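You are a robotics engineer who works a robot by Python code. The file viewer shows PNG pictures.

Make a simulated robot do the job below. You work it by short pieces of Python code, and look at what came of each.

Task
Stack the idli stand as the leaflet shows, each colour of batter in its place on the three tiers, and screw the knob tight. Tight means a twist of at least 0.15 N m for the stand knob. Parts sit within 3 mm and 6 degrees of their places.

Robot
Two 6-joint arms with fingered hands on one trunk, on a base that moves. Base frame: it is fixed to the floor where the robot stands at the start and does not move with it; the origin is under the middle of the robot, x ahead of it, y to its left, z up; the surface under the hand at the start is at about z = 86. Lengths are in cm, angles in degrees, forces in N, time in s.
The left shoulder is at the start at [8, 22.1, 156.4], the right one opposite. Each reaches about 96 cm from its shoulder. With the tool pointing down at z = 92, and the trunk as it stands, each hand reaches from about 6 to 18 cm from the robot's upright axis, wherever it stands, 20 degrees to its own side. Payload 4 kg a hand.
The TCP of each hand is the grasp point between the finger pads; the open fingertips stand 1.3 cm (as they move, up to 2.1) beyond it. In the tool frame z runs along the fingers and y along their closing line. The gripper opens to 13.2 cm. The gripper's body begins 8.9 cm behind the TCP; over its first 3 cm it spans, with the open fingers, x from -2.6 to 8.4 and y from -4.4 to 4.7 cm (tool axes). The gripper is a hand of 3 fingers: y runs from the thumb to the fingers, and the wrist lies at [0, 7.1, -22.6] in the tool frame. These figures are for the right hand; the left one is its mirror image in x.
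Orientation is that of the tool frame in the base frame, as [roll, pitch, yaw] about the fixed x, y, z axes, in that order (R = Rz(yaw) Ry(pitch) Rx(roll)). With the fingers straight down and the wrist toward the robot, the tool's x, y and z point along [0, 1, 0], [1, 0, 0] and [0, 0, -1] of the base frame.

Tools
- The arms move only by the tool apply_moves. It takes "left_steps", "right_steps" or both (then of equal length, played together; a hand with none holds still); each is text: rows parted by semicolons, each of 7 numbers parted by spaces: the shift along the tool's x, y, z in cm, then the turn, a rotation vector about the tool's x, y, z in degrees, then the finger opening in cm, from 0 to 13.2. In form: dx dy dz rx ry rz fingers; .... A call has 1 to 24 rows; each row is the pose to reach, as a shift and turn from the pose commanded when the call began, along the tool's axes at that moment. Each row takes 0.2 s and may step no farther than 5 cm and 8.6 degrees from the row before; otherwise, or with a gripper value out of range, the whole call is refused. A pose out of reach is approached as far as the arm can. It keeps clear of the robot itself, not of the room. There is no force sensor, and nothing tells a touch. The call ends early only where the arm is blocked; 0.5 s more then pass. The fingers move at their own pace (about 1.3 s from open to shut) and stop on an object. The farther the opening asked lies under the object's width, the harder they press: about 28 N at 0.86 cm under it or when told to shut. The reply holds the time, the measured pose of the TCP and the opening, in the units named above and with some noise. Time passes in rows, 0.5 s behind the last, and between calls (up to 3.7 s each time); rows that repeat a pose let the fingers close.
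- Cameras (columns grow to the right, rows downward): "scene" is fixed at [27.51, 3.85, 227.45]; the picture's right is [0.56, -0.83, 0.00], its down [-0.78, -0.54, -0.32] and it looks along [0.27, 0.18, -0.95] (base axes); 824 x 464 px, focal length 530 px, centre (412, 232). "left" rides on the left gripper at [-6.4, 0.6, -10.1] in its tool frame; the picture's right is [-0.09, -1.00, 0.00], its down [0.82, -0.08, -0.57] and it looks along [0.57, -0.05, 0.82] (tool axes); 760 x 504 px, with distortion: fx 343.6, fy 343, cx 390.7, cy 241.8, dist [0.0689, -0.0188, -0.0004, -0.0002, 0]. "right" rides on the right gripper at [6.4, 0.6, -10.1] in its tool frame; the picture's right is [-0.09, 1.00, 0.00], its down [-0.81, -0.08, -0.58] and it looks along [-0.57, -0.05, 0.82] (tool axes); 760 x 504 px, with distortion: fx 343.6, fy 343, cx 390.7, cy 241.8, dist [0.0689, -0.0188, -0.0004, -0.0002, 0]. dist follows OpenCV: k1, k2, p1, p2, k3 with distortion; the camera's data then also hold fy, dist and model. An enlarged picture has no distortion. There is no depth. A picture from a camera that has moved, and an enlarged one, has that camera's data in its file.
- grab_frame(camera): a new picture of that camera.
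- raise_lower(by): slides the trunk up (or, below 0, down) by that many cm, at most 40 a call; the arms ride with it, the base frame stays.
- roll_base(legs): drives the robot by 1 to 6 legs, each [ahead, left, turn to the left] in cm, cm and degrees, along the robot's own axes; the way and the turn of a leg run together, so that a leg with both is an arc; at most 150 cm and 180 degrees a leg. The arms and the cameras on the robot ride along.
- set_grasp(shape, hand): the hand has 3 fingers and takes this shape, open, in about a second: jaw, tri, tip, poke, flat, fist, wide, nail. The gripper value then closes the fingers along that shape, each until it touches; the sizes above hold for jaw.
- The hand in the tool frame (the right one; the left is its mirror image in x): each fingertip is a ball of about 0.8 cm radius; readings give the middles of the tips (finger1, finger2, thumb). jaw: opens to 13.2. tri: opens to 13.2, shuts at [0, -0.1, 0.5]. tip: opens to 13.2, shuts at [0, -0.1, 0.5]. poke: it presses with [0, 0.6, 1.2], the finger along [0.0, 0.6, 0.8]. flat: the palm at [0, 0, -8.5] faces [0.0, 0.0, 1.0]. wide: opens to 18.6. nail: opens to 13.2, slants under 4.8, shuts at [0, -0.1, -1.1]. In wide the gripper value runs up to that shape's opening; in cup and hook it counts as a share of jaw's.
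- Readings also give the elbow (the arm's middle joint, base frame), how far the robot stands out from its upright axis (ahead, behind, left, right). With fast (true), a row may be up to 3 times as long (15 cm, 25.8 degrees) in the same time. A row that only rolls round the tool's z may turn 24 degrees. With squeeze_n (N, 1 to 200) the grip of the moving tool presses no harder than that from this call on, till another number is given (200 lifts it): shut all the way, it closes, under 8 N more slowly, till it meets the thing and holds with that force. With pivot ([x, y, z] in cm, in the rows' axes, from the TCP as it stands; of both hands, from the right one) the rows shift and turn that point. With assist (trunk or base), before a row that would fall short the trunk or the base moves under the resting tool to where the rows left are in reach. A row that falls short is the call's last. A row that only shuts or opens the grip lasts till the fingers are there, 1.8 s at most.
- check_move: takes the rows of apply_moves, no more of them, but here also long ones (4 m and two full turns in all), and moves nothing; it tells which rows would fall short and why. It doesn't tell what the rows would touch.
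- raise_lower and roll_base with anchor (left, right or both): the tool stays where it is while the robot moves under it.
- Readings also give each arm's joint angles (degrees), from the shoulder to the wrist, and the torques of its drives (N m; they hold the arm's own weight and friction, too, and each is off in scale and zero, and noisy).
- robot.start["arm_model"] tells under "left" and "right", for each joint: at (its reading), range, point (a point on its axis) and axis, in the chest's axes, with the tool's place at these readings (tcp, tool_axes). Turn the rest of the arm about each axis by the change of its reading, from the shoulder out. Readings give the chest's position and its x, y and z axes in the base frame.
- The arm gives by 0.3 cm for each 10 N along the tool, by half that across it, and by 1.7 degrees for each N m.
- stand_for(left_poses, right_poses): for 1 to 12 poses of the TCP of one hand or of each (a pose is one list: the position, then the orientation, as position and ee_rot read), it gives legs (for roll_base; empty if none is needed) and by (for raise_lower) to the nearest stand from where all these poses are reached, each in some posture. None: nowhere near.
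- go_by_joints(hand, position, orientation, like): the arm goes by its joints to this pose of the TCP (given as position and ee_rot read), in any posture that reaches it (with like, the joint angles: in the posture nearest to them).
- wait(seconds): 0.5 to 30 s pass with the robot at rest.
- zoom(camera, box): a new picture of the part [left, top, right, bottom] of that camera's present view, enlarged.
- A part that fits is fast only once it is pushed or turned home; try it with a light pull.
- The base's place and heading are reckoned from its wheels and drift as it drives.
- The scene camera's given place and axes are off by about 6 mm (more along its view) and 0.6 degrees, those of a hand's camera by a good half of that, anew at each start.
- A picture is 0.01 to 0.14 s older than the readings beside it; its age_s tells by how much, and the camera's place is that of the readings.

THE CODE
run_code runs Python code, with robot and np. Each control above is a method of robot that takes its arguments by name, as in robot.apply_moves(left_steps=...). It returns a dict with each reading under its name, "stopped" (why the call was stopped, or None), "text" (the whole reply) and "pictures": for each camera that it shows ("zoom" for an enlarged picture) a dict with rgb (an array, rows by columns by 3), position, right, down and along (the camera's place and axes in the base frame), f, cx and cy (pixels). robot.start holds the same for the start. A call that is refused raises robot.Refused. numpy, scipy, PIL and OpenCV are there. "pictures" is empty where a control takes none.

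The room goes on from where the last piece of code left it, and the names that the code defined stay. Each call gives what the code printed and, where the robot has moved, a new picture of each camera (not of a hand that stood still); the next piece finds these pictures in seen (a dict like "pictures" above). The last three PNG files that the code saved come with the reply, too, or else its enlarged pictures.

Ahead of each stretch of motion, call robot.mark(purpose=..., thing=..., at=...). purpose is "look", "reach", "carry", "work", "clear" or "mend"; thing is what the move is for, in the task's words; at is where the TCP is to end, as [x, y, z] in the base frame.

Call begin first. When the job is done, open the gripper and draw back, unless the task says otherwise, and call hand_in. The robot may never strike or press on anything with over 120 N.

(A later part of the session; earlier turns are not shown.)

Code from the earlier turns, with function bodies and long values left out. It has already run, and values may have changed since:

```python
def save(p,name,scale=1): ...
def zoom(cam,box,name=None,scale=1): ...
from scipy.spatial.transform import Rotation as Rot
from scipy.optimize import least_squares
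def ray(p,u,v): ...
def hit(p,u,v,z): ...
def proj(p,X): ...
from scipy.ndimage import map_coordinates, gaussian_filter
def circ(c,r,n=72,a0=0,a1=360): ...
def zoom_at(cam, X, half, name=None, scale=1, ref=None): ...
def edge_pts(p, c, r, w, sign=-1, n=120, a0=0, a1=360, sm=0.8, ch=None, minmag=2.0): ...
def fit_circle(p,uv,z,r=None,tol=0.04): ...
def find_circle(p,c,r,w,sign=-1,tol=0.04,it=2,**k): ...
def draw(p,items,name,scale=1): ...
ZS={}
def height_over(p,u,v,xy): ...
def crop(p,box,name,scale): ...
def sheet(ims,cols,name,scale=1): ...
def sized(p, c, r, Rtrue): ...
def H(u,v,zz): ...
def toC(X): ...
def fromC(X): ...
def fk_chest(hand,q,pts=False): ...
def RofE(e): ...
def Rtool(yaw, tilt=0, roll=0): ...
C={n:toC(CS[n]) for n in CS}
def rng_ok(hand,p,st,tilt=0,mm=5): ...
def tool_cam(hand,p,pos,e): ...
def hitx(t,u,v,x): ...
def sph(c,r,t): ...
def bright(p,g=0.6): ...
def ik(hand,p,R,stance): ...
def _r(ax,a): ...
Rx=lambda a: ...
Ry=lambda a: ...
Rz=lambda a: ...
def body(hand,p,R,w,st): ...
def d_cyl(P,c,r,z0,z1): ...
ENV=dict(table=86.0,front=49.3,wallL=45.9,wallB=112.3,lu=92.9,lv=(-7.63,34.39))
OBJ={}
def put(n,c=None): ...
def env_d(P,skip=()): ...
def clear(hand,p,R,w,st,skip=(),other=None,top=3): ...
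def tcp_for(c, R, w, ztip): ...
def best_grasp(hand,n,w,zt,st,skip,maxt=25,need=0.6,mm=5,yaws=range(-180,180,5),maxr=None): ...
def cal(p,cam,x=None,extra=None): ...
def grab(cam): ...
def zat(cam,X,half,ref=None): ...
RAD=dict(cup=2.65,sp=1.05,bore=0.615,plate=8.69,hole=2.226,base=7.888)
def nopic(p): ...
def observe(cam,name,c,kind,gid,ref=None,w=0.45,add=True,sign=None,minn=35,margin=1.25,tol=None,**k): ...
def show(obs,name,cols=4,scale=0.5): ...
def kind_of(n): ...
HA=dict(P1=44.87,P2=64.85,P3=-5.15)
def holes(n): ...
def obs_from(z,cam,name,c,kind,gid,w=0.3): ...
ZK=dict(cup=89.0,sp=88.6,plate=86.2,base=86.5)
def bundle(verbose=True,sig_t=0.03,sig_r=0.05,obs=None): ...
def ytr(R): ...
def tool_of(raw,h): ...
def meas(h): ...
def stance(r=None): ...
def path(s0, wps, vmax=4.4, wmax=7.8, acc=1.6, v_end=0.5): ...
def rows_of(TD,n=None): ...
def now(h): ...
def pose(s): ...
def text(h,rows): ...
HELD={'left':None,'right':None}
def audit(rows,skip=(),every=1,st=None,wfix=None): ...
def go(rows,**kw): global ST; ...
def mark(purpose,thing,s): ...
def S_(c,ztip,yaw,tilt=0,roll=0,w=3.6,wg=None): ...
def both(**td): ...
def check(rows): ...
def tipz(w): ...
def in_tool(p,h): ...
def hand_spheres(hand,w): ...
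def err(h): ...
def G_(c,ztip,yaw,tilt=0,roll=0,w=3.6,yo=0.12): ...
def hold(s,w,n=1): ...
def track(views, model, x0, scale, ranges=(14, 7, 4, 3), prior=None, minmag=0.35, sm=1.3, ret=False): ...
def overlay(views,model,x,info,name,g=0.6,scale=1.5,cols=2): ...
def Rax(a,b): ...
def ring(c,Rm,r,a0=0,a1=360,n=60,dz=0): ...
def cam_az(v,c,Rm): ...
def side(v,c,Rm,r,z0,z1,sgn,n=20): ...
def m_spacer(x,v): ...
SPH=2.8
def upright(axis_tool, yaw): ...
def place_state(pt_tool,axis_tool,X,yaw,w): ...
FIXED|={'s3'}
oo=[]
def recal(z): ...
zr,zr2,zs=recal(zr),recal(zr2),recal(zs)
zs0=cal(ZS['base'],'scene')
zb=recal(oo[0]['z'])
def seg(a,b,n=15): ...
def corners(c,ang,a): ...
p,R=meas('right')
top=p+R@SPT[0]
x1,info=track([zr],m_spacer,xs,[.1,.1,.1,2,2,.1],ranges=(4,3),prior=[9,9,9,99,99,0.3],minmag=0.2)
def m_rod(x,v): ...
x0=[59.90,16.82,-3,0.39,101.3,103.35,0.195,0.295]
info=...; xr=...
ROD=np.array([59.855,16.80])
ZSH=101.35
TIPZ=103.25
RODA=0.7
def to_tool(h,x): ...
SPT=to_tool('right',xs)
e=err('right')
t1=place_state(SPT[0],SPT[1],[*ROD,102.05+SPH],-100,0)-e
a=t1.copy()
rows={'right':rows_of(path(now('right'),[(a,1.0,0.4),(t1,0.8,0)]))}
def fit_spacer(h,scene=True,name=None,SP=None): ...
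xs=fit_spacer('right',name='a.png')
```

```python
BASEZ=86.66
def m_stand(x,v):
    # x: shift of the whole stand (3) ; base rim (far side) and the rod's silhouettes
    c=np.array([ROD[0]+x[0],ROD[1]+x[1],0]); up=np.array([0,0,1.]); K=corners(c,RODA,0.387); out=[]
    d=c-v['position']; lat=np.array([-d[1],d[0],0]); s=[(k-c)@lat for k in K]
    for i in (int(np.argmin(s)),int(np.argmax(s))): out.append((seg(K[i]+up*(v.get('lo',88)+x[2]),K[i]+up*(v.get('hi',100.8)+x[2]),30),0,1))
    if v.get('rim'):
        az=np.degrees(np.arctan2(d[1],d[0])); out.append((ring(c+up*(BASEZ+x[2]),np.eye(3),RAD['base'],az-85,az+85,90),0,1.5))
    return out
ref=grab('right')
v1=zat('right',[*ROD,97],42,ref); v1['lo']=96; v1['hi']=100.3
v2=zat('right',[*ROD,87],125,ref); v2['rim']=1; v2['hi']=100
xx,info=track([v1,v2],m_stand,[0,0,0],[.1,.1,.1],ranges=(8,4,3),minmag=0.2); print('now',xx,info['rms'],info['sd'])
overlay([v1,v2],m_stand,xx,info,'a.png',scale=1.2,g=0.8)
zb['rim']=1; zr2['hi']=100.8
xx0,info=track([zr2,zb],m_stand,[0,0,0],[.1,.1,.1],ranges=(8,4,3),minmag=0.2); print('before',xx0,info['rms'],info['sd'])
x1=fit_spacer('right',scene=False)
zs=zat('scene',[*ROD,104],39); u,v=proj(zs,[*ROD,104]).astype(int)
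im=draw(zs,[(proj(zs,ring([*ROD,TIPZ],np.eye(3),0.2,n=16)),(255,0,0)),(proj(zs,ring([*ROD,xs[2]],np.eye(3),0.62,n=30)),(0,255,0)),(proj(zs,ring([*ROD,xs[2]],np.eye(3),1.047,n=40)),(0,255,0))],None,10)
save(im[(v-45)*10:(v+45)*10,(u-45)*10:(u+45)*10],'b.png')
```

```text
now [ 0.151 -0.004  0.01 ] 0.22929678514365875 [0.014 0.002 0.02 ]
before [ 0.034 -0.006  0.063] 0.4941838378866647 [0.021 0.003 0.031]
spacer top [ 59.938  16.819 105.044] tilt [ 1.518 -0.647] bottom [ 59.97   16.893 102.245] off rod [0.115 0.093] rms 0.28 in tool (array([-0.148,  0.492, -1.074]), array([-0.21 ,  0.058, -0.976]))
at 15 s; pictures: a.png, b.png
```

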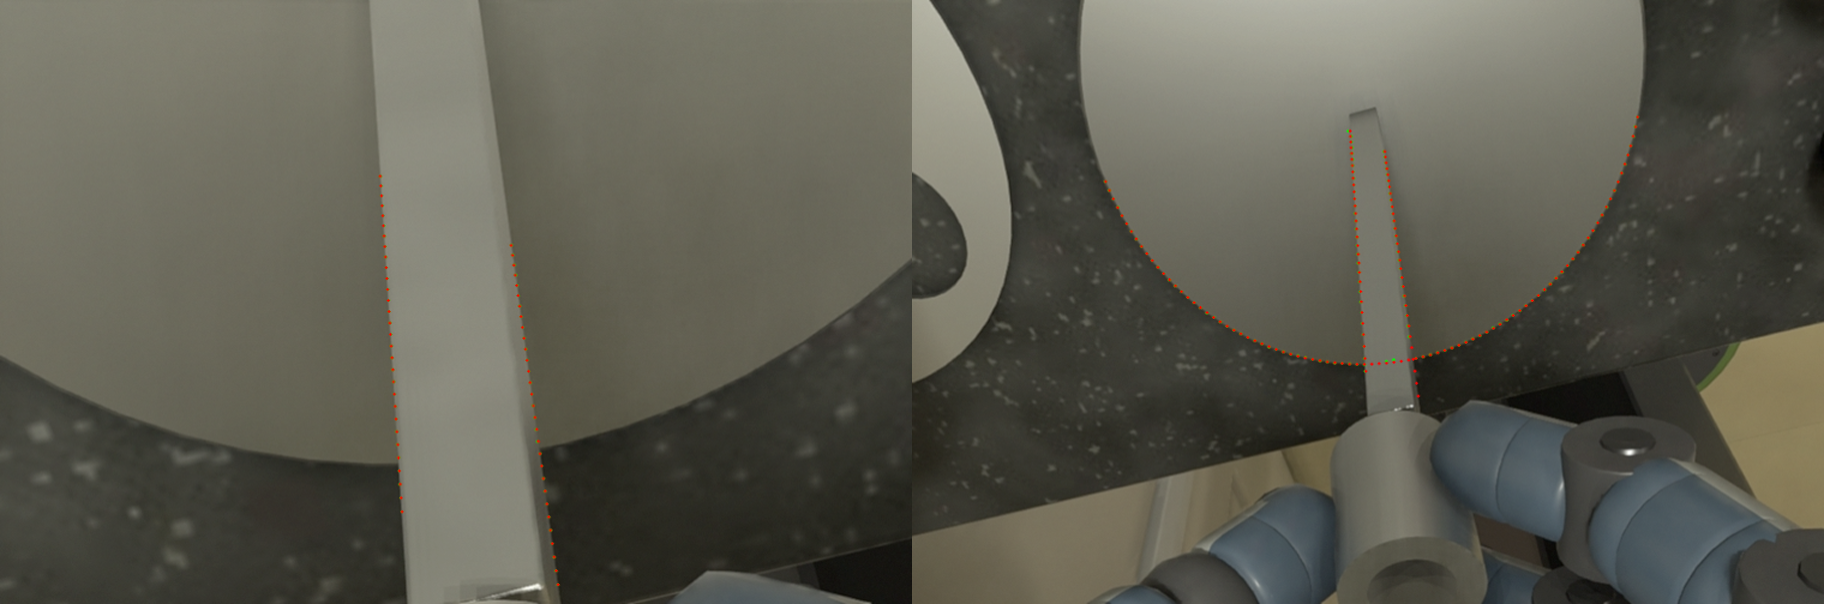

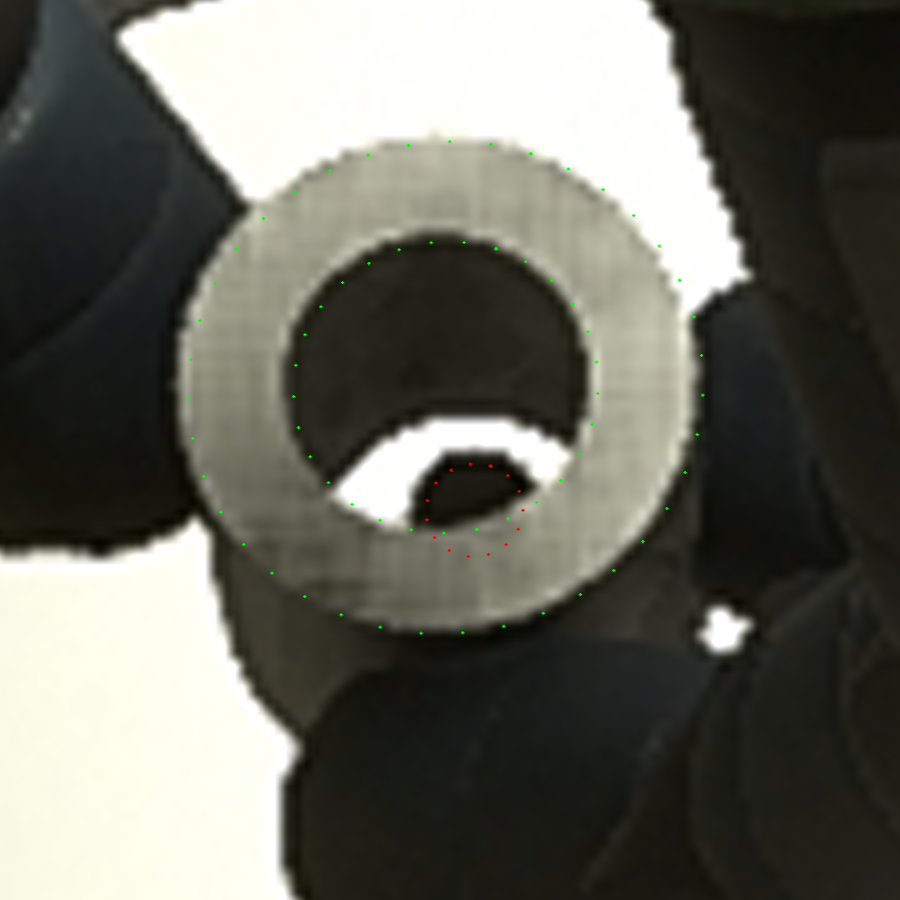

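```python
def nudged(h,pivot,shift,rotvec=(0,0,0),s=None):
    # commanded state after turning about a world point and shifting
    s=now(h) if s is None else s
    p,R=pose(s); Q=Rot.from_rotvec(np.radians(rotvec)).as_matrix(); a=ytr(Q@R); a[0]=s[3]+((a[0]-s[3]+180)%360-180)
    return np.r_[np.array(pivot)+Q@(p-np.array(pivot))+shift,a,s[6]]
piv=np.array([59.87,16.9,102.2])-np.r_[err('right')[:3]]
s1_=nudged('right',piv,[-0.015,-0.10,-0.25],[-1.4,0.3,0])
rr=[s1_+np.r_[0,0,-d,0,0,0,0] for d in (0,0.3,0.7,1.2,1.8)]
r=go({'right':np.array(rr)})
x1=fit_spacer('right',name='a.png')
```

```text
right t 16.6 at [ 60.006  17.266 101.895] [-99.987 -11.796  -2.929] err [-0.044 -0.218 -0.049] [ 0.301 -0.153  0.117] grip 1.26 [[1.23, 1.64, 0.5], [-1.2, 1.29, 0.4], [0.06, -1.21, 0.4]] chest 156.45
spacer top [ 59.972  16.902 102.935] tilt [-1.133  0.538] bottom [ 59.946  16.847 100.136] off rod [0.091 0.047] rms 0.36 in tool (array([-0.184,  0.416, -1.005]), array([-0.199,  0.029, -0.98 ]))
at 17 s; pictures: scene, right, a.png
```

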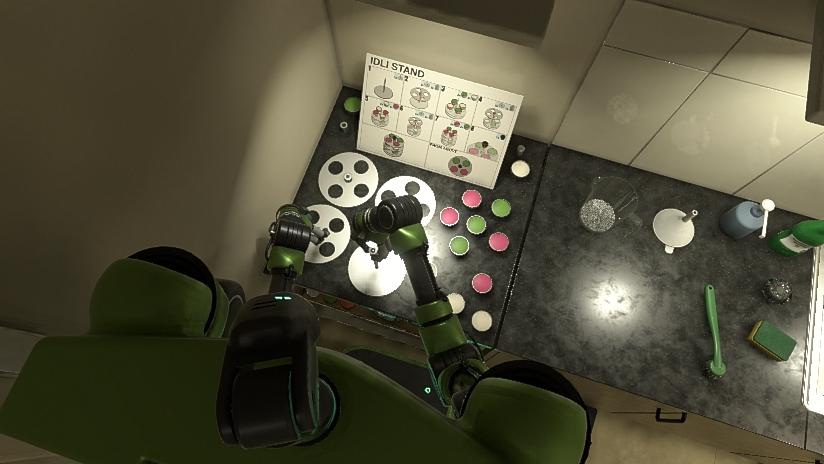

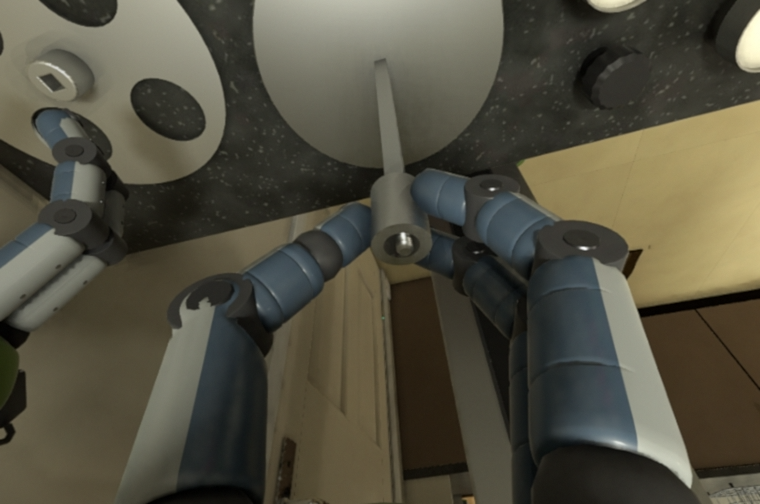

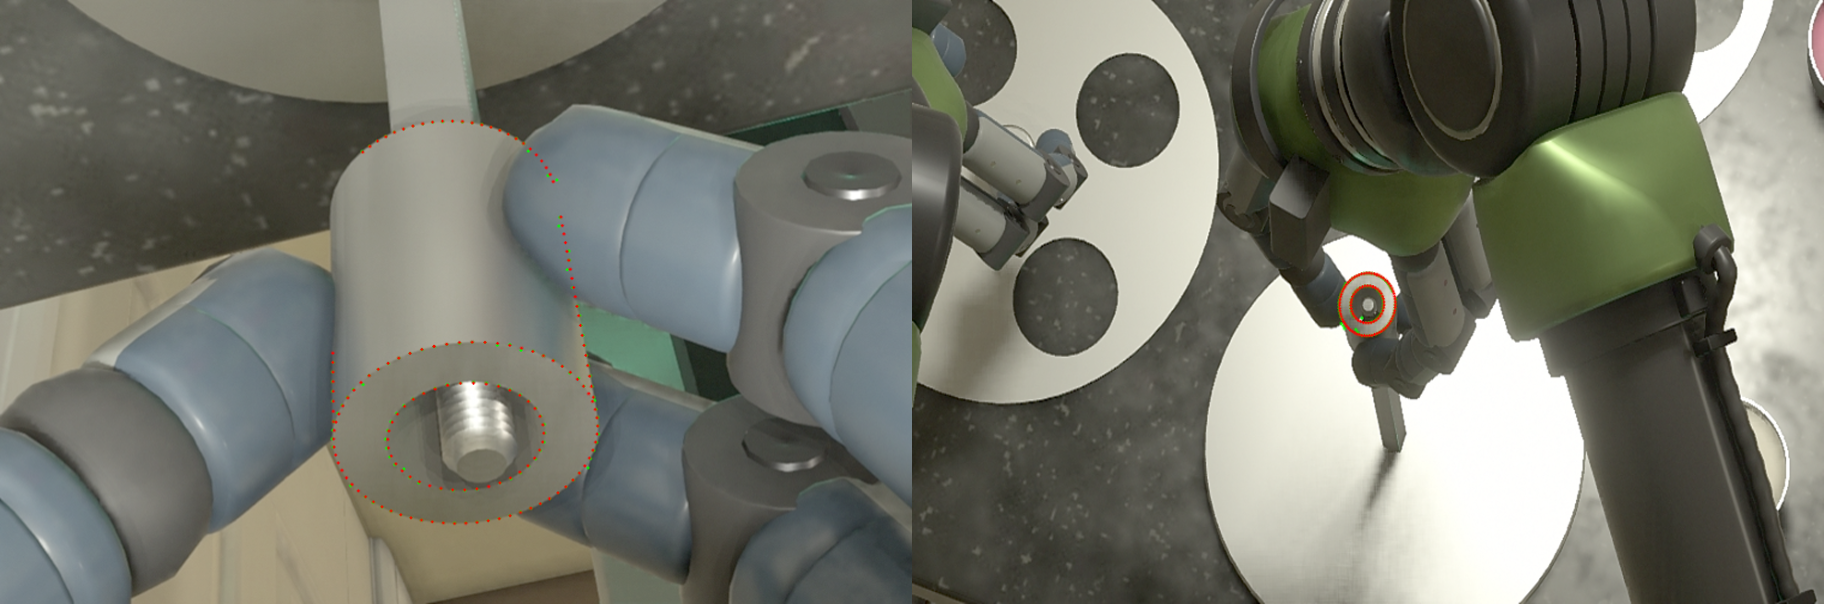

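```python
t2=now('right')+np.r_[-0.07,-0.05,-6.95,0,0,0,0]
rr=rows_of(path(now('right'),[(now('right')+np.r_[-0.06,-0.05,-0.6,0,0,0,0],1.0,0.2),(t2,1.6,0)]))
rr=np.vstack([rr,hold(t2,3.6)])
mark('carry','first spacer',t2)
r=go({'right':rr}); HELD['right']=None
ref=grab('right'); z=zat('right',[*ROD,90],110,ref); save(bright(z,0.7),'a.png',1.5)
```

```text
right t 18.7 at [59.96  17.066 94.904] [-99.934 -11.721  -2.978] err [-0.02  -0.368 -0.09 ] [ 0.241 -0.218  0.179] grip 3.58 [[1.14, 2.69, 0.59], [-1.14, 2.5, 0.47], [0.0, -2.75, 0.39]] chest 156.45
at 19 s; pictures: scene, right, a.png
```

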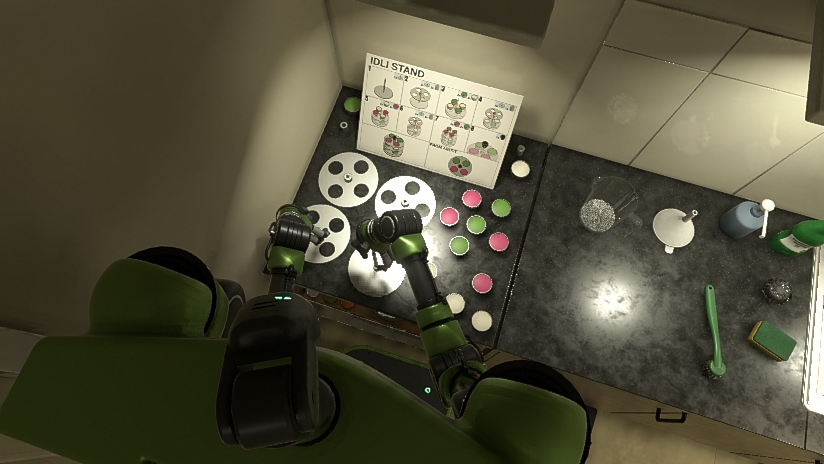

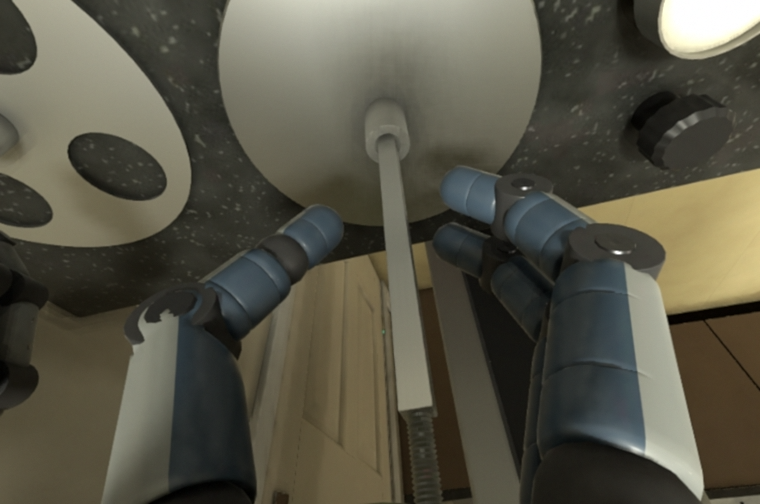

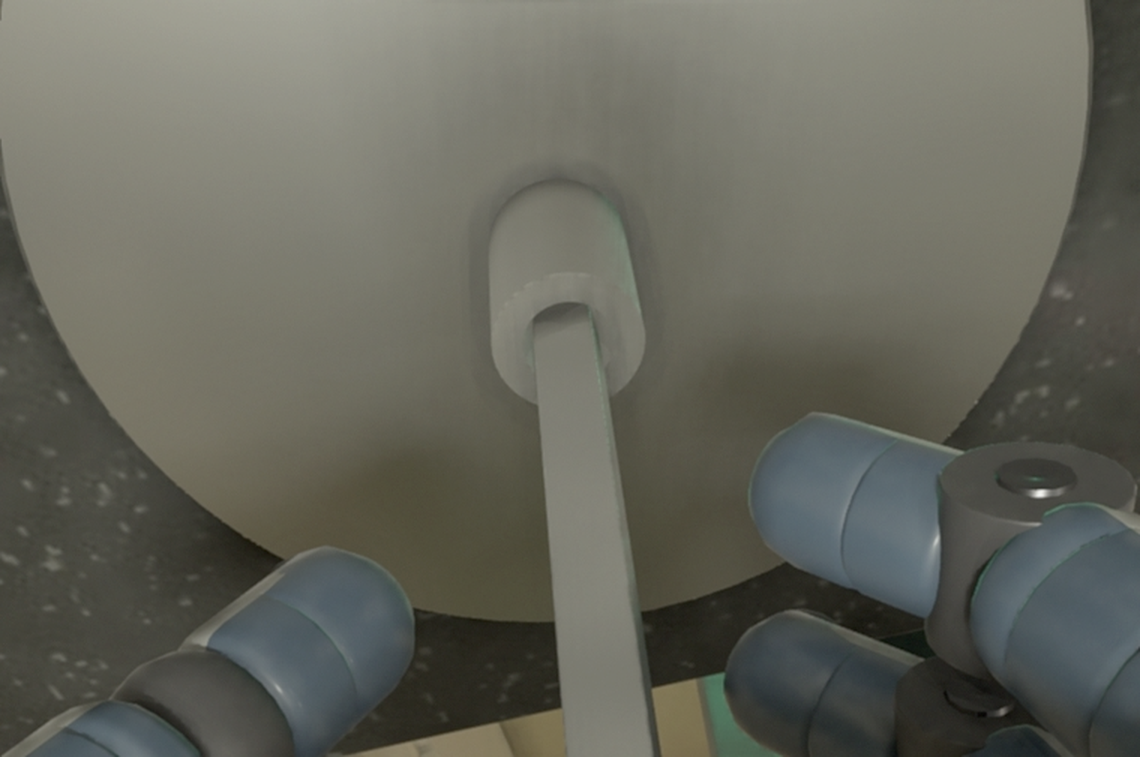

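```python
OBJ['sp1']=[(C['base'],1.05,86.7,89.5)]
def scan(hand,n,zt,w,yaws,tilt=0,roll=0,skip=(),c=None):
    c=C[n] if c is None else c; st=stance(); oth='left' if hand=='right' else 'right'
    for yw in yaws:
        s=G_(c,zt,yw,tilt,roll,w); o,L=clear(hand,*pose(s),w,st,skip=(n,'table')+tuple(skip),top=2); print(yw,round(o['margin']),L)
scan('right','w3',88.9,6.8,range(-110,-50,10))
eL=err('left'); eR=err('right'); print(eL,eR)
gL=G_(C['P1'],87.75,-135,0,0,4.2,0.27)-np.r_[eL[:3],0,0,0,0]
aL=gL.copy(); aL[2]+=3.0
preR=G_(C['w3'],92.6,-80,0,0,6.9,0.05)
a=now('right')+np.r_[5.5,-1.0,1.2,0,0,0,0.4]; b=np.r_[64,7,96.5,-90,-6,-1,5.5]
rows=both(right=path(now('right'),[(a,2.5,2),(b,4.4,5),(preR,4.4,0)]),left=path(now('left'),[(aL,3,1.5),(gL,1.3,0)]))
audit(rows,skip=('P1',)); check(rows)
```

```text
-110 44 [(0.72, 'w4', 'tip'), (2.44, 'knob', 'tip')]
-100 40 [(0.71, 'w4', 'tip'), (1.96, 'knob', 'tip')]
-90 33 [(0.56, 'w4', 'tip'), (1.7, 'knob', 'tip')]
-80 27 [(0.68, 'w4', 'tip'), (1.71, 'knob', 'tip')]
-70 20 [(1.04, 'w4', 'tip'), (1.81, 'p3', 'tip')]
-60 15 [(1.49, 'p3', 'tip'), (1.59, 'w4', 'tip')]
[-0.15  -0.04  -0.019 -0.123 -0.123 -0.051  0.   ] [-0.02  -0.368 -0.09   0.237  0.173  0.281  0.   ]
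right 10 rows; joint margin (np.float64(21.8), 9, array([ -6., -15.,   0., 106.,  40., -93.,  87.])) max step 8.0 
    [(0.66, 'rod', 'tip', 0), (2.65, 'w3', 'tip', 8), (2.66, 'w4', 'tip', 9), (3.25, 'knob', 'tip', 8), (3.63, 'p3', 'tip', 9)]
left 10 rows; joint margin (np.float64(38.9), 0, array([  11.,  -19.,    0.,  108.,  -23.,  -51., -117.])) max step 3.0 
    [(0.72, 'table', 'tip', 9), (3.56, 'wallL', 'cam', 3), (6.94, 'P2', 'tip', 9), (7.57, 'base', 'finger', 9), (7.62, 'otherarm', 'finger', 0)]
every row is in reach
left fingertips at the last pose, as now bent (base frame): [[49.3, 50.7, 87.8], [51.5, 49.6, 87.8], [53.2, 55.3, 87.9]]
right fingertips at the last pose, as now bent (base frame): [[58.0, 8.0, 92.4], [55.8, 7.1, 92.4], [54.5, 12.3, 92.5]]
at 19 s; pictures: scene
```

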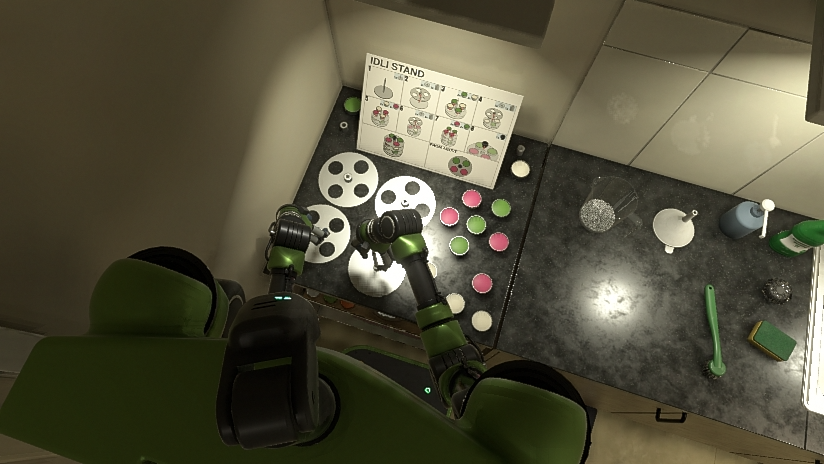

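```python
preR=G_(C['w3'],92.6,-72,0,0,6.9,0.05)-np.r_[-0.08,-0.15,0,0,0,0,0]
rows=both(right=path(now('right'),[(a,2.5,2),(b,4.4,5),(preR,4.4,0)]),left=path(now('left'),[(aL,3,1.5),(gL,1.3,0)]))
mark('reach','first plate (left), first white cup (right)',gL)
r=go(rows)
def m_plate(x,v,rim=True):
    c=x[:3]; Rm=Rax(x[3],x[4]); out=[]
    for i in range(4):
        a=np.radians(x[5]+90*i); out.append((ring(c+Rm@(5.295*np.array([np.cos(a),np.sin(a),0])),Rm,2.238,n=60),0,1))
    out.append((ring(c,Rm,8.69,n=200),0,0.7))
    return out
vL=grab('left')
xp,info=track([vL],m_plate,[*C['P1'],0,0,HA['P1']],[.1,.1,.1,1,1,1],ranges=(8,5,3,2),minmag=1,sm=0.9); print(xp,info['rms'],info['n'],info['sd'])
p,R=meas('left'); print('hub at tip height, tool frame',R.T@(np.array([xp[0],xp[1],87.75])-p))
overlay([vL],m_plate,xp,info,'a.png',scale=2,g=0.8)
```

```text
right t 21.3 at [56.246 -6.226 92.98 ] [-71.994   0.302   0.316] err [-0.208 -0.232 -0.09 ] [ 0.394 -0.19   0.006] grip 6.8 [[1.23, 4.18, 0.57], [-1.18, 4.25, 0.59], [-0.05, -4.27, 0.45]] chest 156.45
left t 21.3 at [64.642 35.841 88.279] [-135.091    0.175   -0.032] err [-0.113  0.007  0.04 ] [-0.147 -0.101 -0.091] grip 4.19 [[-1.18, 2.9, 0.47], [1.2, 2.9, 0.48], [-0.07, -2.98, 0.38]] chest 156.45
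[64.461 35.645 86.399  0.049 -0.062 44.98 ] 0.4288394489553669 316 [0.007 0.007 0.008 0.111 0.099 0.068]
hub at tip height, tool frame [0.009 0.266 0.529]
at 21 s; pictures: scene, right, left, a.png
```

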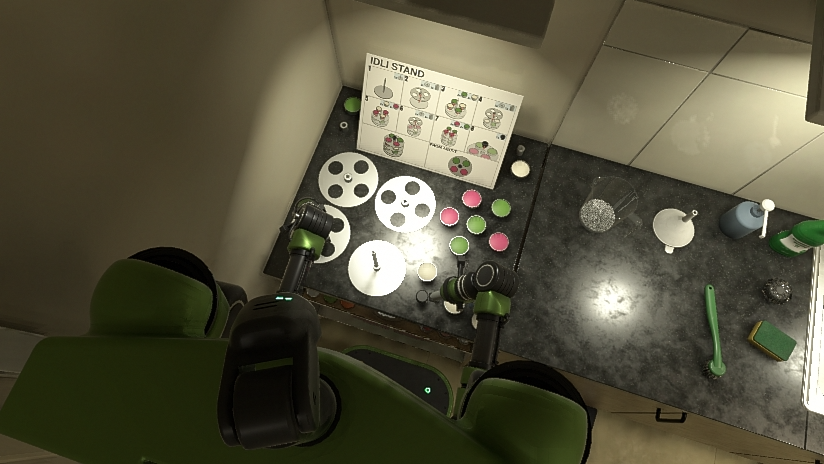

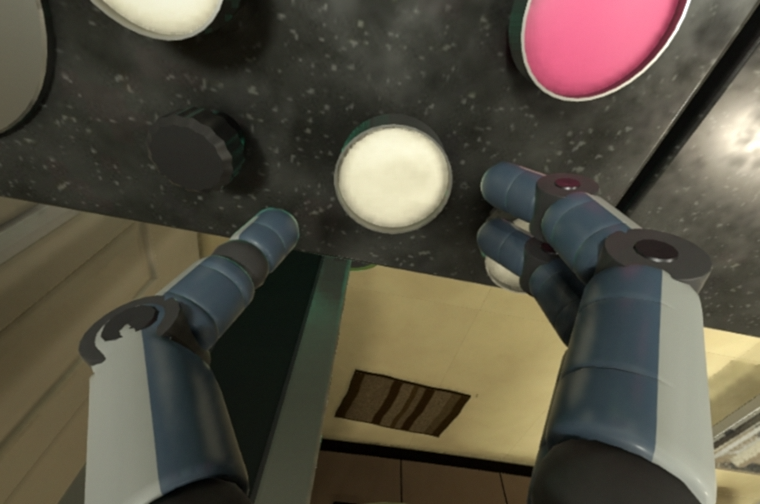

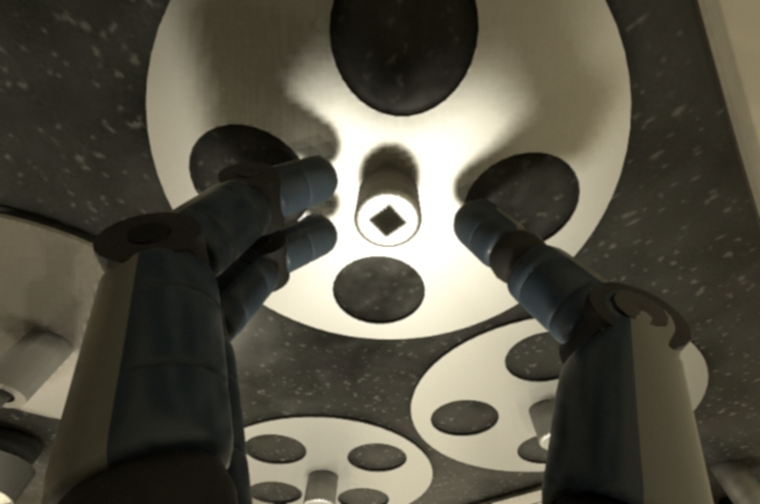

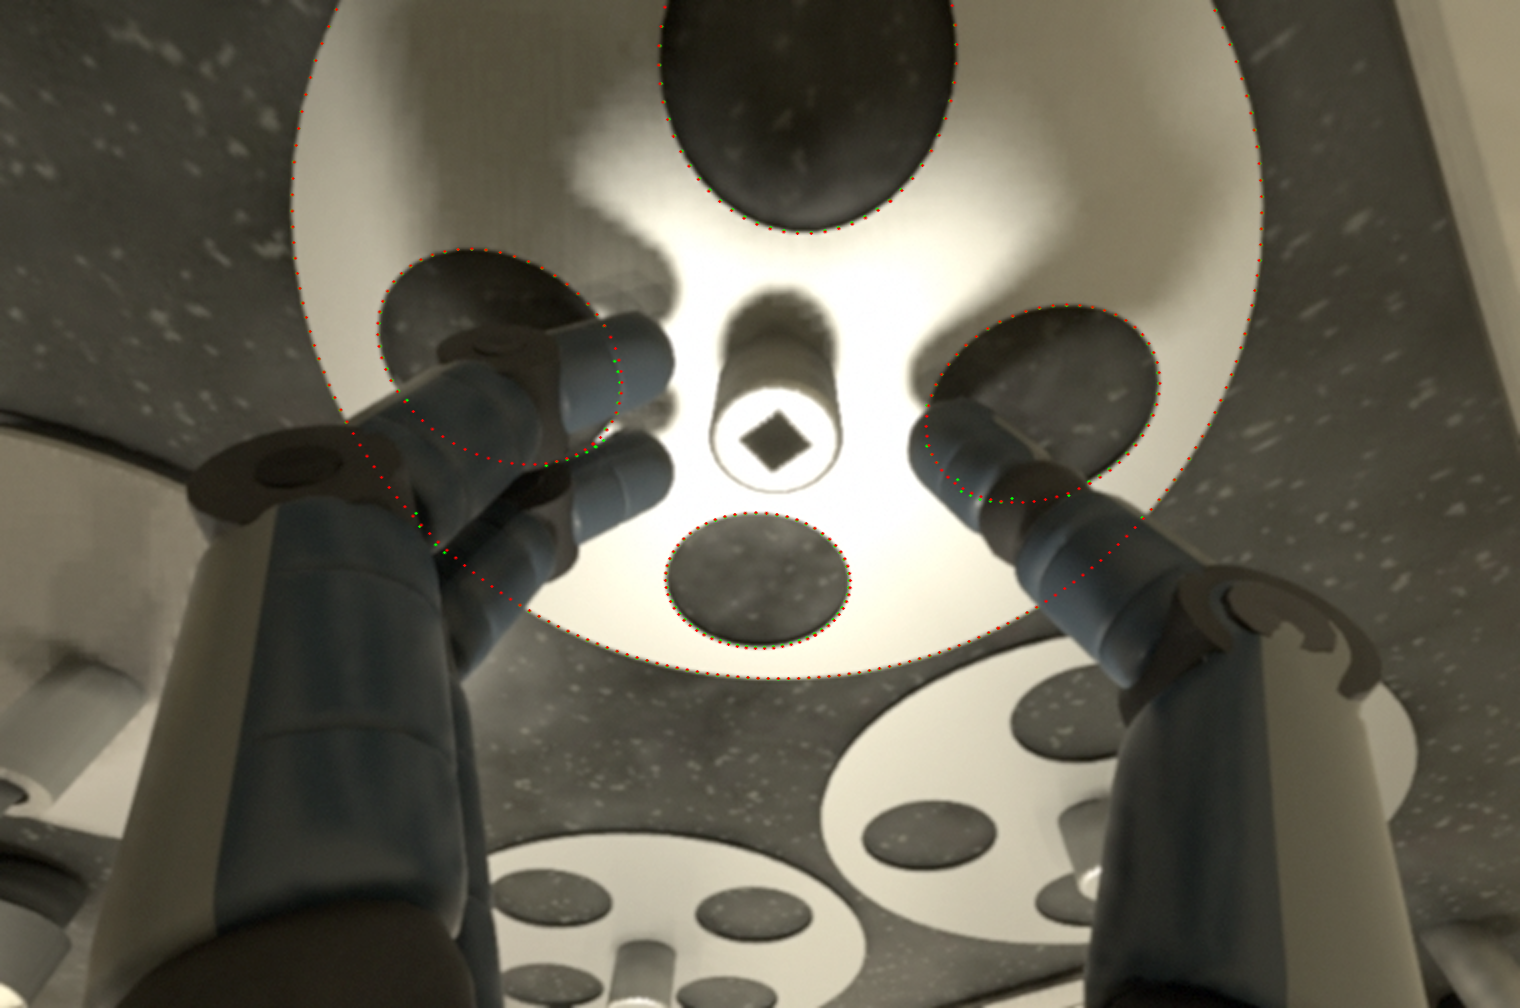

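```python
def scene_stand(name=None):
    v=zat('scene',[*ROD,90],39); cc,R,inl=find_circle(v,np.array([*ROD,BASEZ]),RAD['base'],0.3); return cc,R,len(inl)
print(scene_stand(),C['base'])
def m_cup(x,v): return [(ring(x[:3],Rax(x[3],x[4]),2.646,n=120),0,1)]
def see_cup(cam,c,name=None,w=0.3,**k):
    o=observe(cam,'x',np.array(c),'cup','x',add=False,w=w,**k)
    if name: show([o],name,1,1)
    return o
o=see_cup('right',C['w3'],'a.png',w=0.2); print(o['c']-C['w3'],o['R'],len(o['uv']))
gR=G_(C['w3'],ZK['cup']-0.5,-72,0,0,6.9,0.12)-np.r_[-0.15,-0.22,-0.06,0,0.2,0.3,0]
rr=rows_of(path(now('right'),[(gR,1.5,0)])); print(len(rr))
rows={'right':np.vstack([rr,hold(gR,0)]),'left':np.vstack([hold(now('left'),4.2,len(rr)-3),hold(now('left'),0,4)])}
```

```text
(array([59.882, 16.824, 86.66 ]), np.float64(7.898856010481938), 120) [59.855 16.8   86.7  ]
[-0.073 -0.157  0.   ] 2.626683683432978 109
3
at 21 s; pictures: a.png
```

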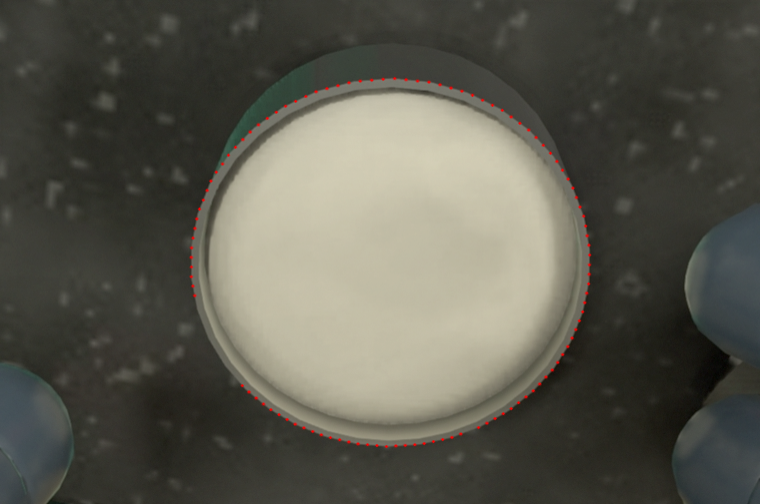

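```python
def sized_c(o,R=2.646): return sized(o['z'],o['c'],o['R'],R)
c3=sized_c(o); e=err('right'); print(c3,e)
gR=G_(c3,c3[2]-0.5,-72,0,0,6.9,0.12)-e
rr=rows_of(path(now('right'),[(gR,1.4,0)])); print(rr)
rows={'right':np.vstack([rr,hold(gR,6.9),hold(gR,0)]),'left':np.vstack([hold(now('left'),4.2,len(rr)-2),hold(now('left'),0,4)])}
mark('reach','first plate (left), first white cup (right)',gR)
r=go(rows,squeeze_n=20)
def fit_plate(h,x0,name=None,ranges=(8,5,3,2)):
    v=grab(h); x,info=track([v],m_plate,x0,[.1,.1,.1,1,1,1],ranges=ranges,minmag=1,sm=0.9)
    if name: overlay([v],m_plate,x,info,name,scale=2,g=0.8)
    print('plate',x,'rms',round(info['rms'],2),info['n']); return x
xp=fit_plate('left',xp,'a.png')
def fit_cup(h,c0,name=None,ranges=(10,6,3,3)):
    v=zat(h,c0,105); x,info=track([v],m_cup,[*c0,0,0],[.1,.1,.1,1,1],ranges=ranges,minmag=0.4,prior=[1,1,1,10,10])
    if name: overlay([v],m_cup,x,info,name,scale=1.5,g=0.8)
    print('cup',x,'rms',round(info['rms'],2),info['n'],'in tool',to_tool(h,x)); return x
p,R=meas('right'); xc=fit_cup('right',p+R@[0,0.15,-0.03],'b.png')
```

```text
[56.27  -6.36  89.384] [-0.208 -0.232 -0.09   0.006  0.302  0.316  0.   ]
[[ 56.45   -6.001  91.879 -72.002  -0.099  -0.104   6.9  ]
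 [ 56.445  -6.008  90.535 -72.004  -0.211  -0.221   6.9  ]
 [ 56.441  -6.014  89.444 -72.006  -0.302  -0.316   6.9  ]]
right t 24.1 at [56.249 -6.205 89.444] [-72.029  -0.047  -0.079] err [-0.192 -0.191  0.001] [ 0.305 -0.169 -0.024] grip 4.5 [[1.18, 3.17, 0.61], [-1.21, 3.02, 0.56], [0.05, -2.97, 0.36]] chest 156.44
left t 24.1 at [64.63  35.839 88.272] [-135.075    0.212   -0.124] err [-0.126  0.005  0.033] [-0.238 -0.062 -0.076] grip 1.7 [[-1.17, 1.63, 0.47], [1.21, 1.56, 0.46], [-0.06, -1.55, 0.24]] chest 156.44
plate [64.444 35.666 86.484  0.436 -0.428 45.06 ] rms 0.46 301
cup [56.248 -6.437 89.262  3.743  1.444] rms 0.62 97 in tool (array([-0.073,  0.22 ,  0.183]), array([ 0.003,  0.071, -0.997]))
at 24 s; pictures: scene, right, left, a.png, b.png
```

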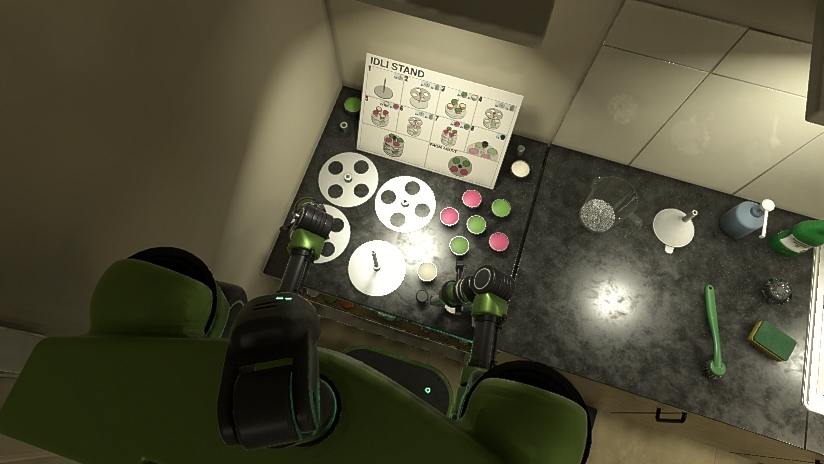

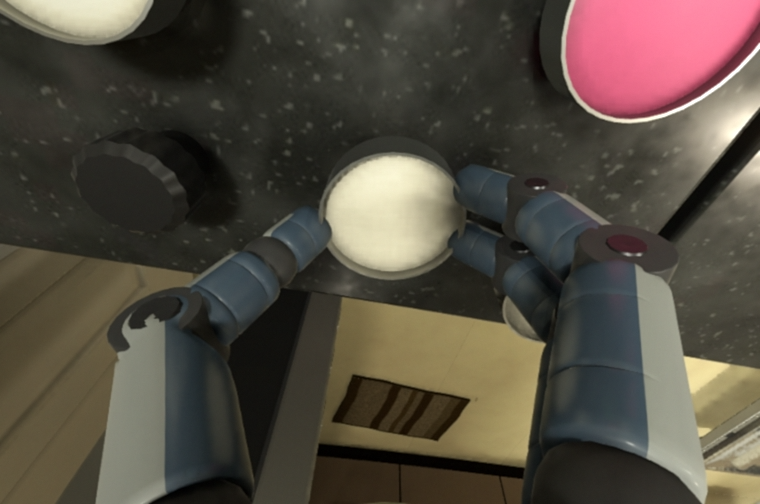

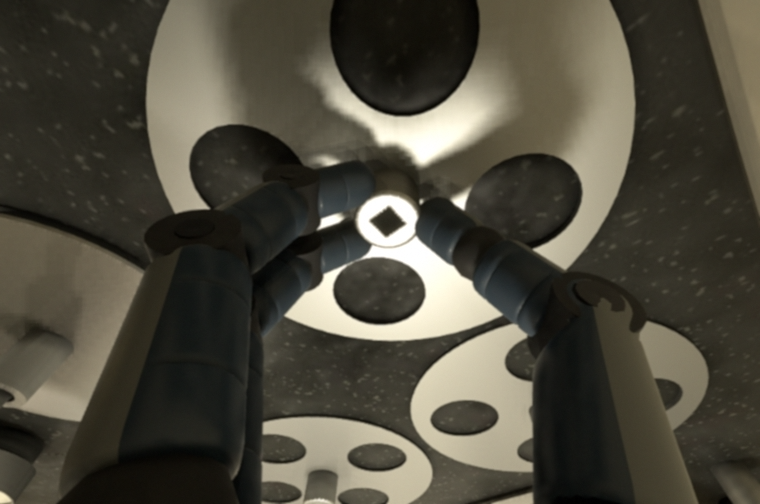

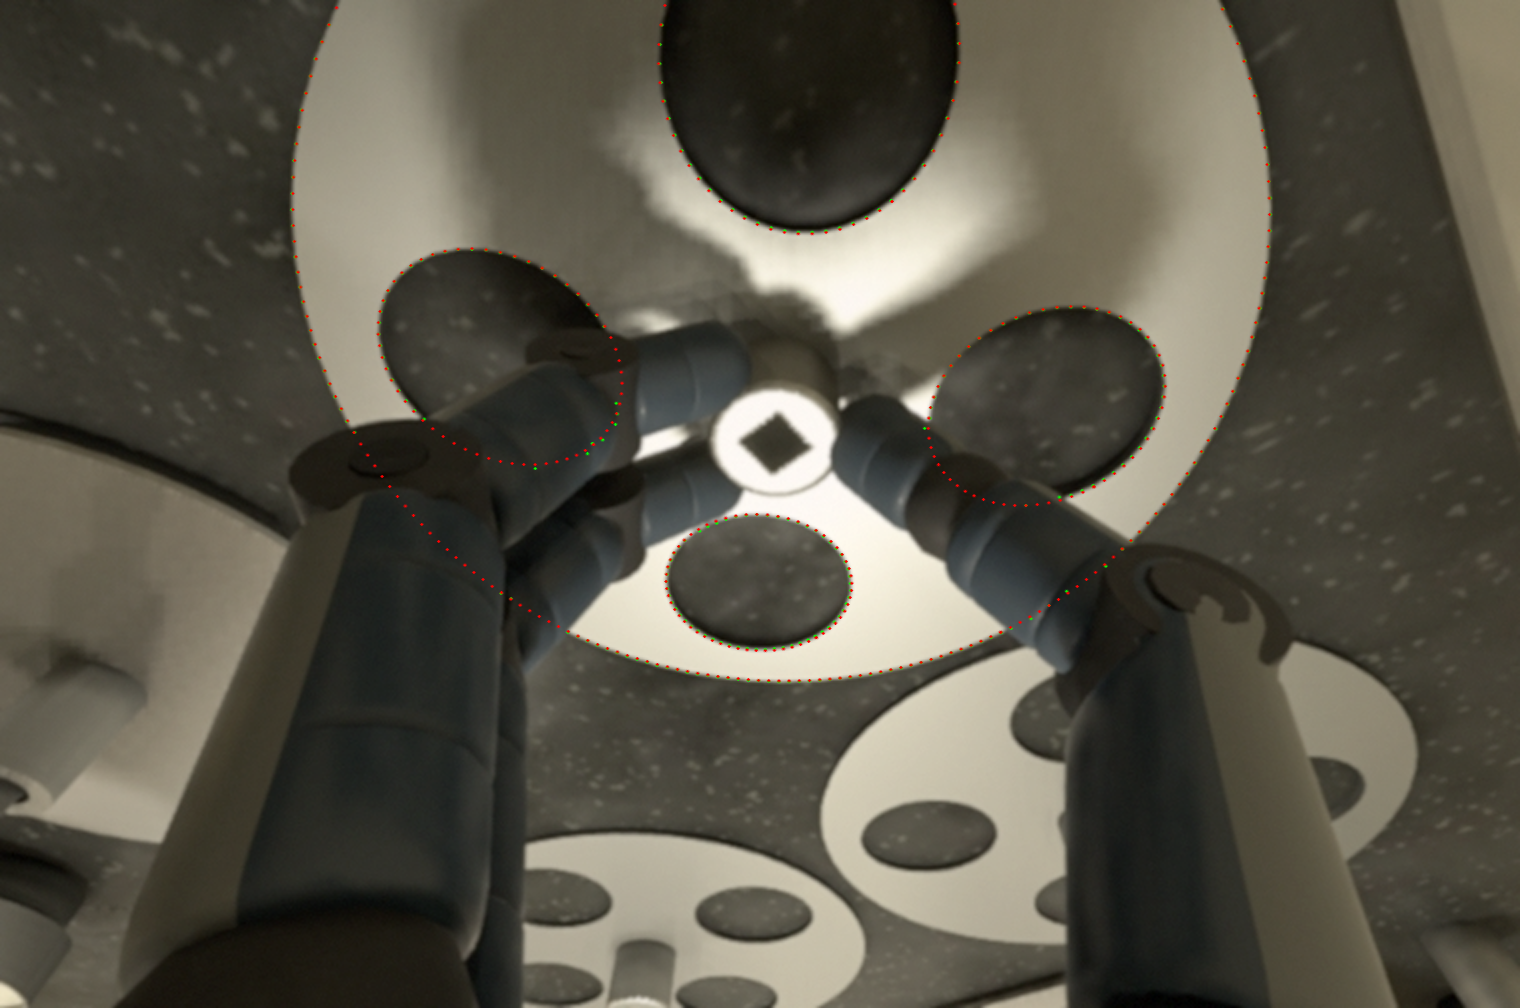

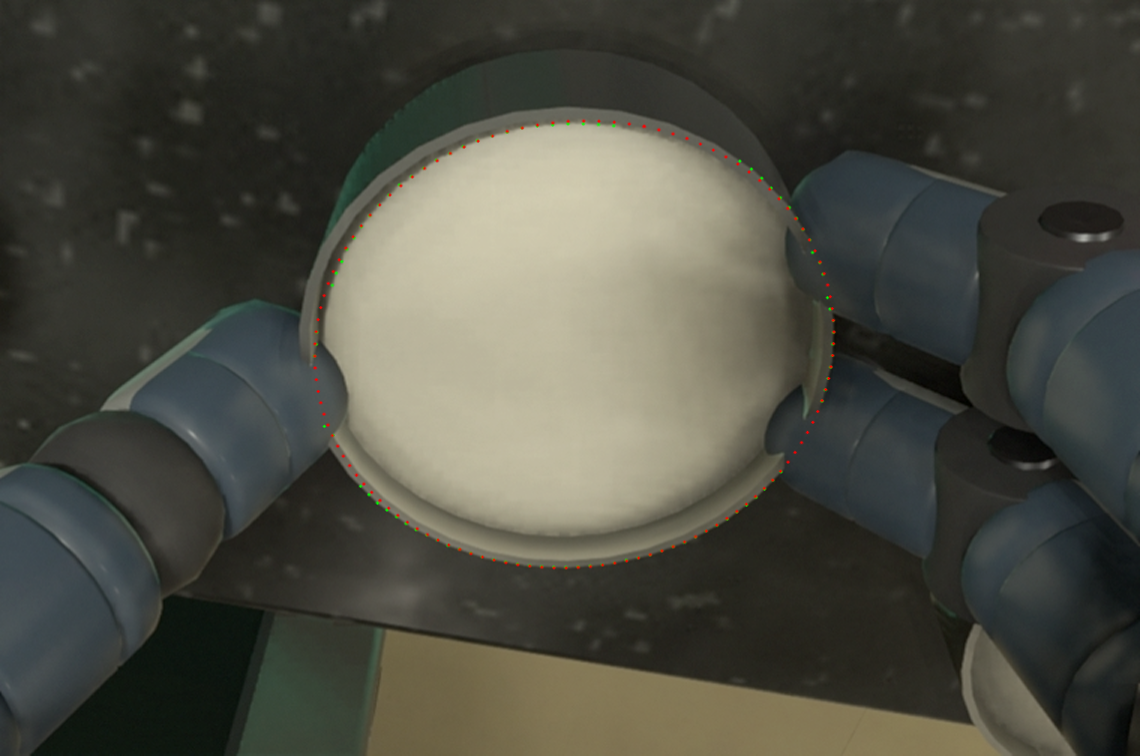

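```python
from scipy.signal import find_peaks
def rim_fit(v,x0,R=2.646,ranges=(14,8,5),free_tilt=True,sm=1.2,frac=0.22,minmag=0.8):
    x=np.array(x0,float); g=gaussian_filter(v['rgb'].astype(float),(sm,sm,0)).mean(2); Hh,Ww=g.shape
    for rg in ranges:
        P=ring(x[:3],Rax(x[3],x[4]),R,n=121)[:-1]; uv=proj(v,P); t=np.roll(uv,-1,0)-np.roll(uv,1,0); t/=np.linalg.norm(t,axis=1)[:,None]
        n=np.c_[t[:,1],-t[:,0]]; n*=np.sign(((uv-uv.mean(0))*n).sum(1))[:,None]
        s=np.arange(-rg,rg+0.01,0.5); Q=uv[:,None,:]+s[None,:,None]*n[:,None,:]
        val=np.mean([map_coordinates(g,[Q[...,1]+k*t[:,1:2],Q[...,0]+k*t[:,0:1]],order=1,mode='nearest') for k in (-2,0,2)],0)
        d=np.abs(np.gradient(val,axis=1))*2; q=uv.copy(); ok=np.zeros(len(uv),bool)
        for j in range(len(uv)):
            pk,_=find_peaks(d[j],height=max(minmag,frac*d[j].max()))
            if len(pk) and uv[j].min()>4 and uv[j,0]<Ww-5 and uv[j,1]<Hh-5:
                i=pk[-1]; den=d[j,i-1]-2*d[j,i]+d[j,i+1]; q[j]=uv[j]+n[j]*(s[i]+(0.25*(d[j,i-1]-d[j,i+1])/den if den<0 else 0)); ok[j]=True
        f=lambda y:np.r_[((proj(v,ring(y[:3],Rax(y[3],y[4]),R,n=121)[:-1])-q)*n).sum(1)[ok],(y[3:5]-np.array(x0[3:5]))/(6 if free_tilt else 0.01)]
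        for fs in (rg/4,0.8): x=least_squares(f,x,x_scale=[.1,.1,.1,1,1],loss='cauchy',f_scale=fs).x
    res=f(x)[:-2]; return x,dict(M=[[(q,n,ok,1)]],rms=float(np.median(np.abs(res))*1.48),n=int((np.abs(res)<1.2).sum()))
def fit_cup(h,c0,name=None,free_tilt=True,half=None,ranges=(14,8,5),quiet=False):
    ref=grab(h); uv=proj(ref,circ(c0,2.65)); half=max(np.ptp(uv[:,1])*0.75,np.ptp(uv[:,0])*0.52,42) if half is None else half
    v=zat(h,c0,half,ref); x,info=rim_fit(v,[*c0,0,0],free_tilt=free_tilt,ranges=ranges)
    if name: overlay([v],m_cup,x,info,name,scale=1.2,g=0.8)
    if not quiet: print('cup',x,'rms',round(info['rms'],2),info['n'],*(['in tool',to_tool(h,x)] if h!='scene' else []))
    return x
p,R=meas('right'); xc=fit_cup('right',p+R@[0,0.1,-0.03],'b.png'); CUPT=to_tool('right',xc)
PT=to_tool('left',xp); p,R=meas('left'); PYAW=xp[5]-ytr(R)[0]; print(PT,PYAW)
OBJ.pop('P1'); FIXED|={'P1','w3'}
def plate_spheres(PT):
    a=np.cross(PT[1],[1,0,0]); a/=np.linalg.norm(a); b=np.cross(PT[1],a)
    return np.array([[*(PT[0]+r*(np.cos(t)*a+np.sin(t)*b)),0.2] for r in (2,4,6,8.5) for t in np.linspace(0,6.28,36)])
HELD['left']=plate_spheres(PT)
eL=err('left')
hov=place_state(PT[0],PT[1],[*ROD,TIPZ+1.3],45+RODA-PYAW,0)-eL; print(hov)
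a=now('left')+np.r_[0,0,9,0,0,0,0]; b=hov+np.r_[3.6,14.5,0.6,0,0,0,0]
rows={'left':rows_of(path(now('left'),[(b,4,9),(hov,4,0)]))}
b=hov.copy(); b[:2]=now('left')[:2]+[-0.5,-2]; b[2]+=0.8
rows={'left':rows_of(path(now('left'),[(b,4.4,7),(hov,4,0)]))}
audit(rows,wfix=1.7); check(rows)
```

```text
cup [56.431 -6.288 89.503  0.889  0.793] rms 0.26 99 in tool (array([ 0.147,  0.135, -0.058]), array([ 0.008,  0.02 , -1.   ]))
(array([-0.016,  0.249,  1.789]), array([ 0.004,  0.013, -1.   ])) 180.13514232305673
[  60.178   16.983  106.303 -134.36     0.007   -0.611    0.   ]
left 10 rows; joint margin (np.float64(14.0), 9, array([ -32.,   -9.,    0.,  123.,  -39., -101., -115.])) max step 8.0 
    [(1.17, 'rod', 'held', 8), (1.38, 'table', 'held', 0), (1.62, 'P2', 'held', 0), (1.71, 'wallL', 'held', 0), (2.95, 'base', 'held', 0)]
every row is in reach
left fingertips at the last pose, as now bent (base frame): [[50.9, 32.4, 105.9], [53.1, 31.3, 105.9], [53.4, 34.6, 106.0]]
at 24 s; pictures: scene, b.png
```

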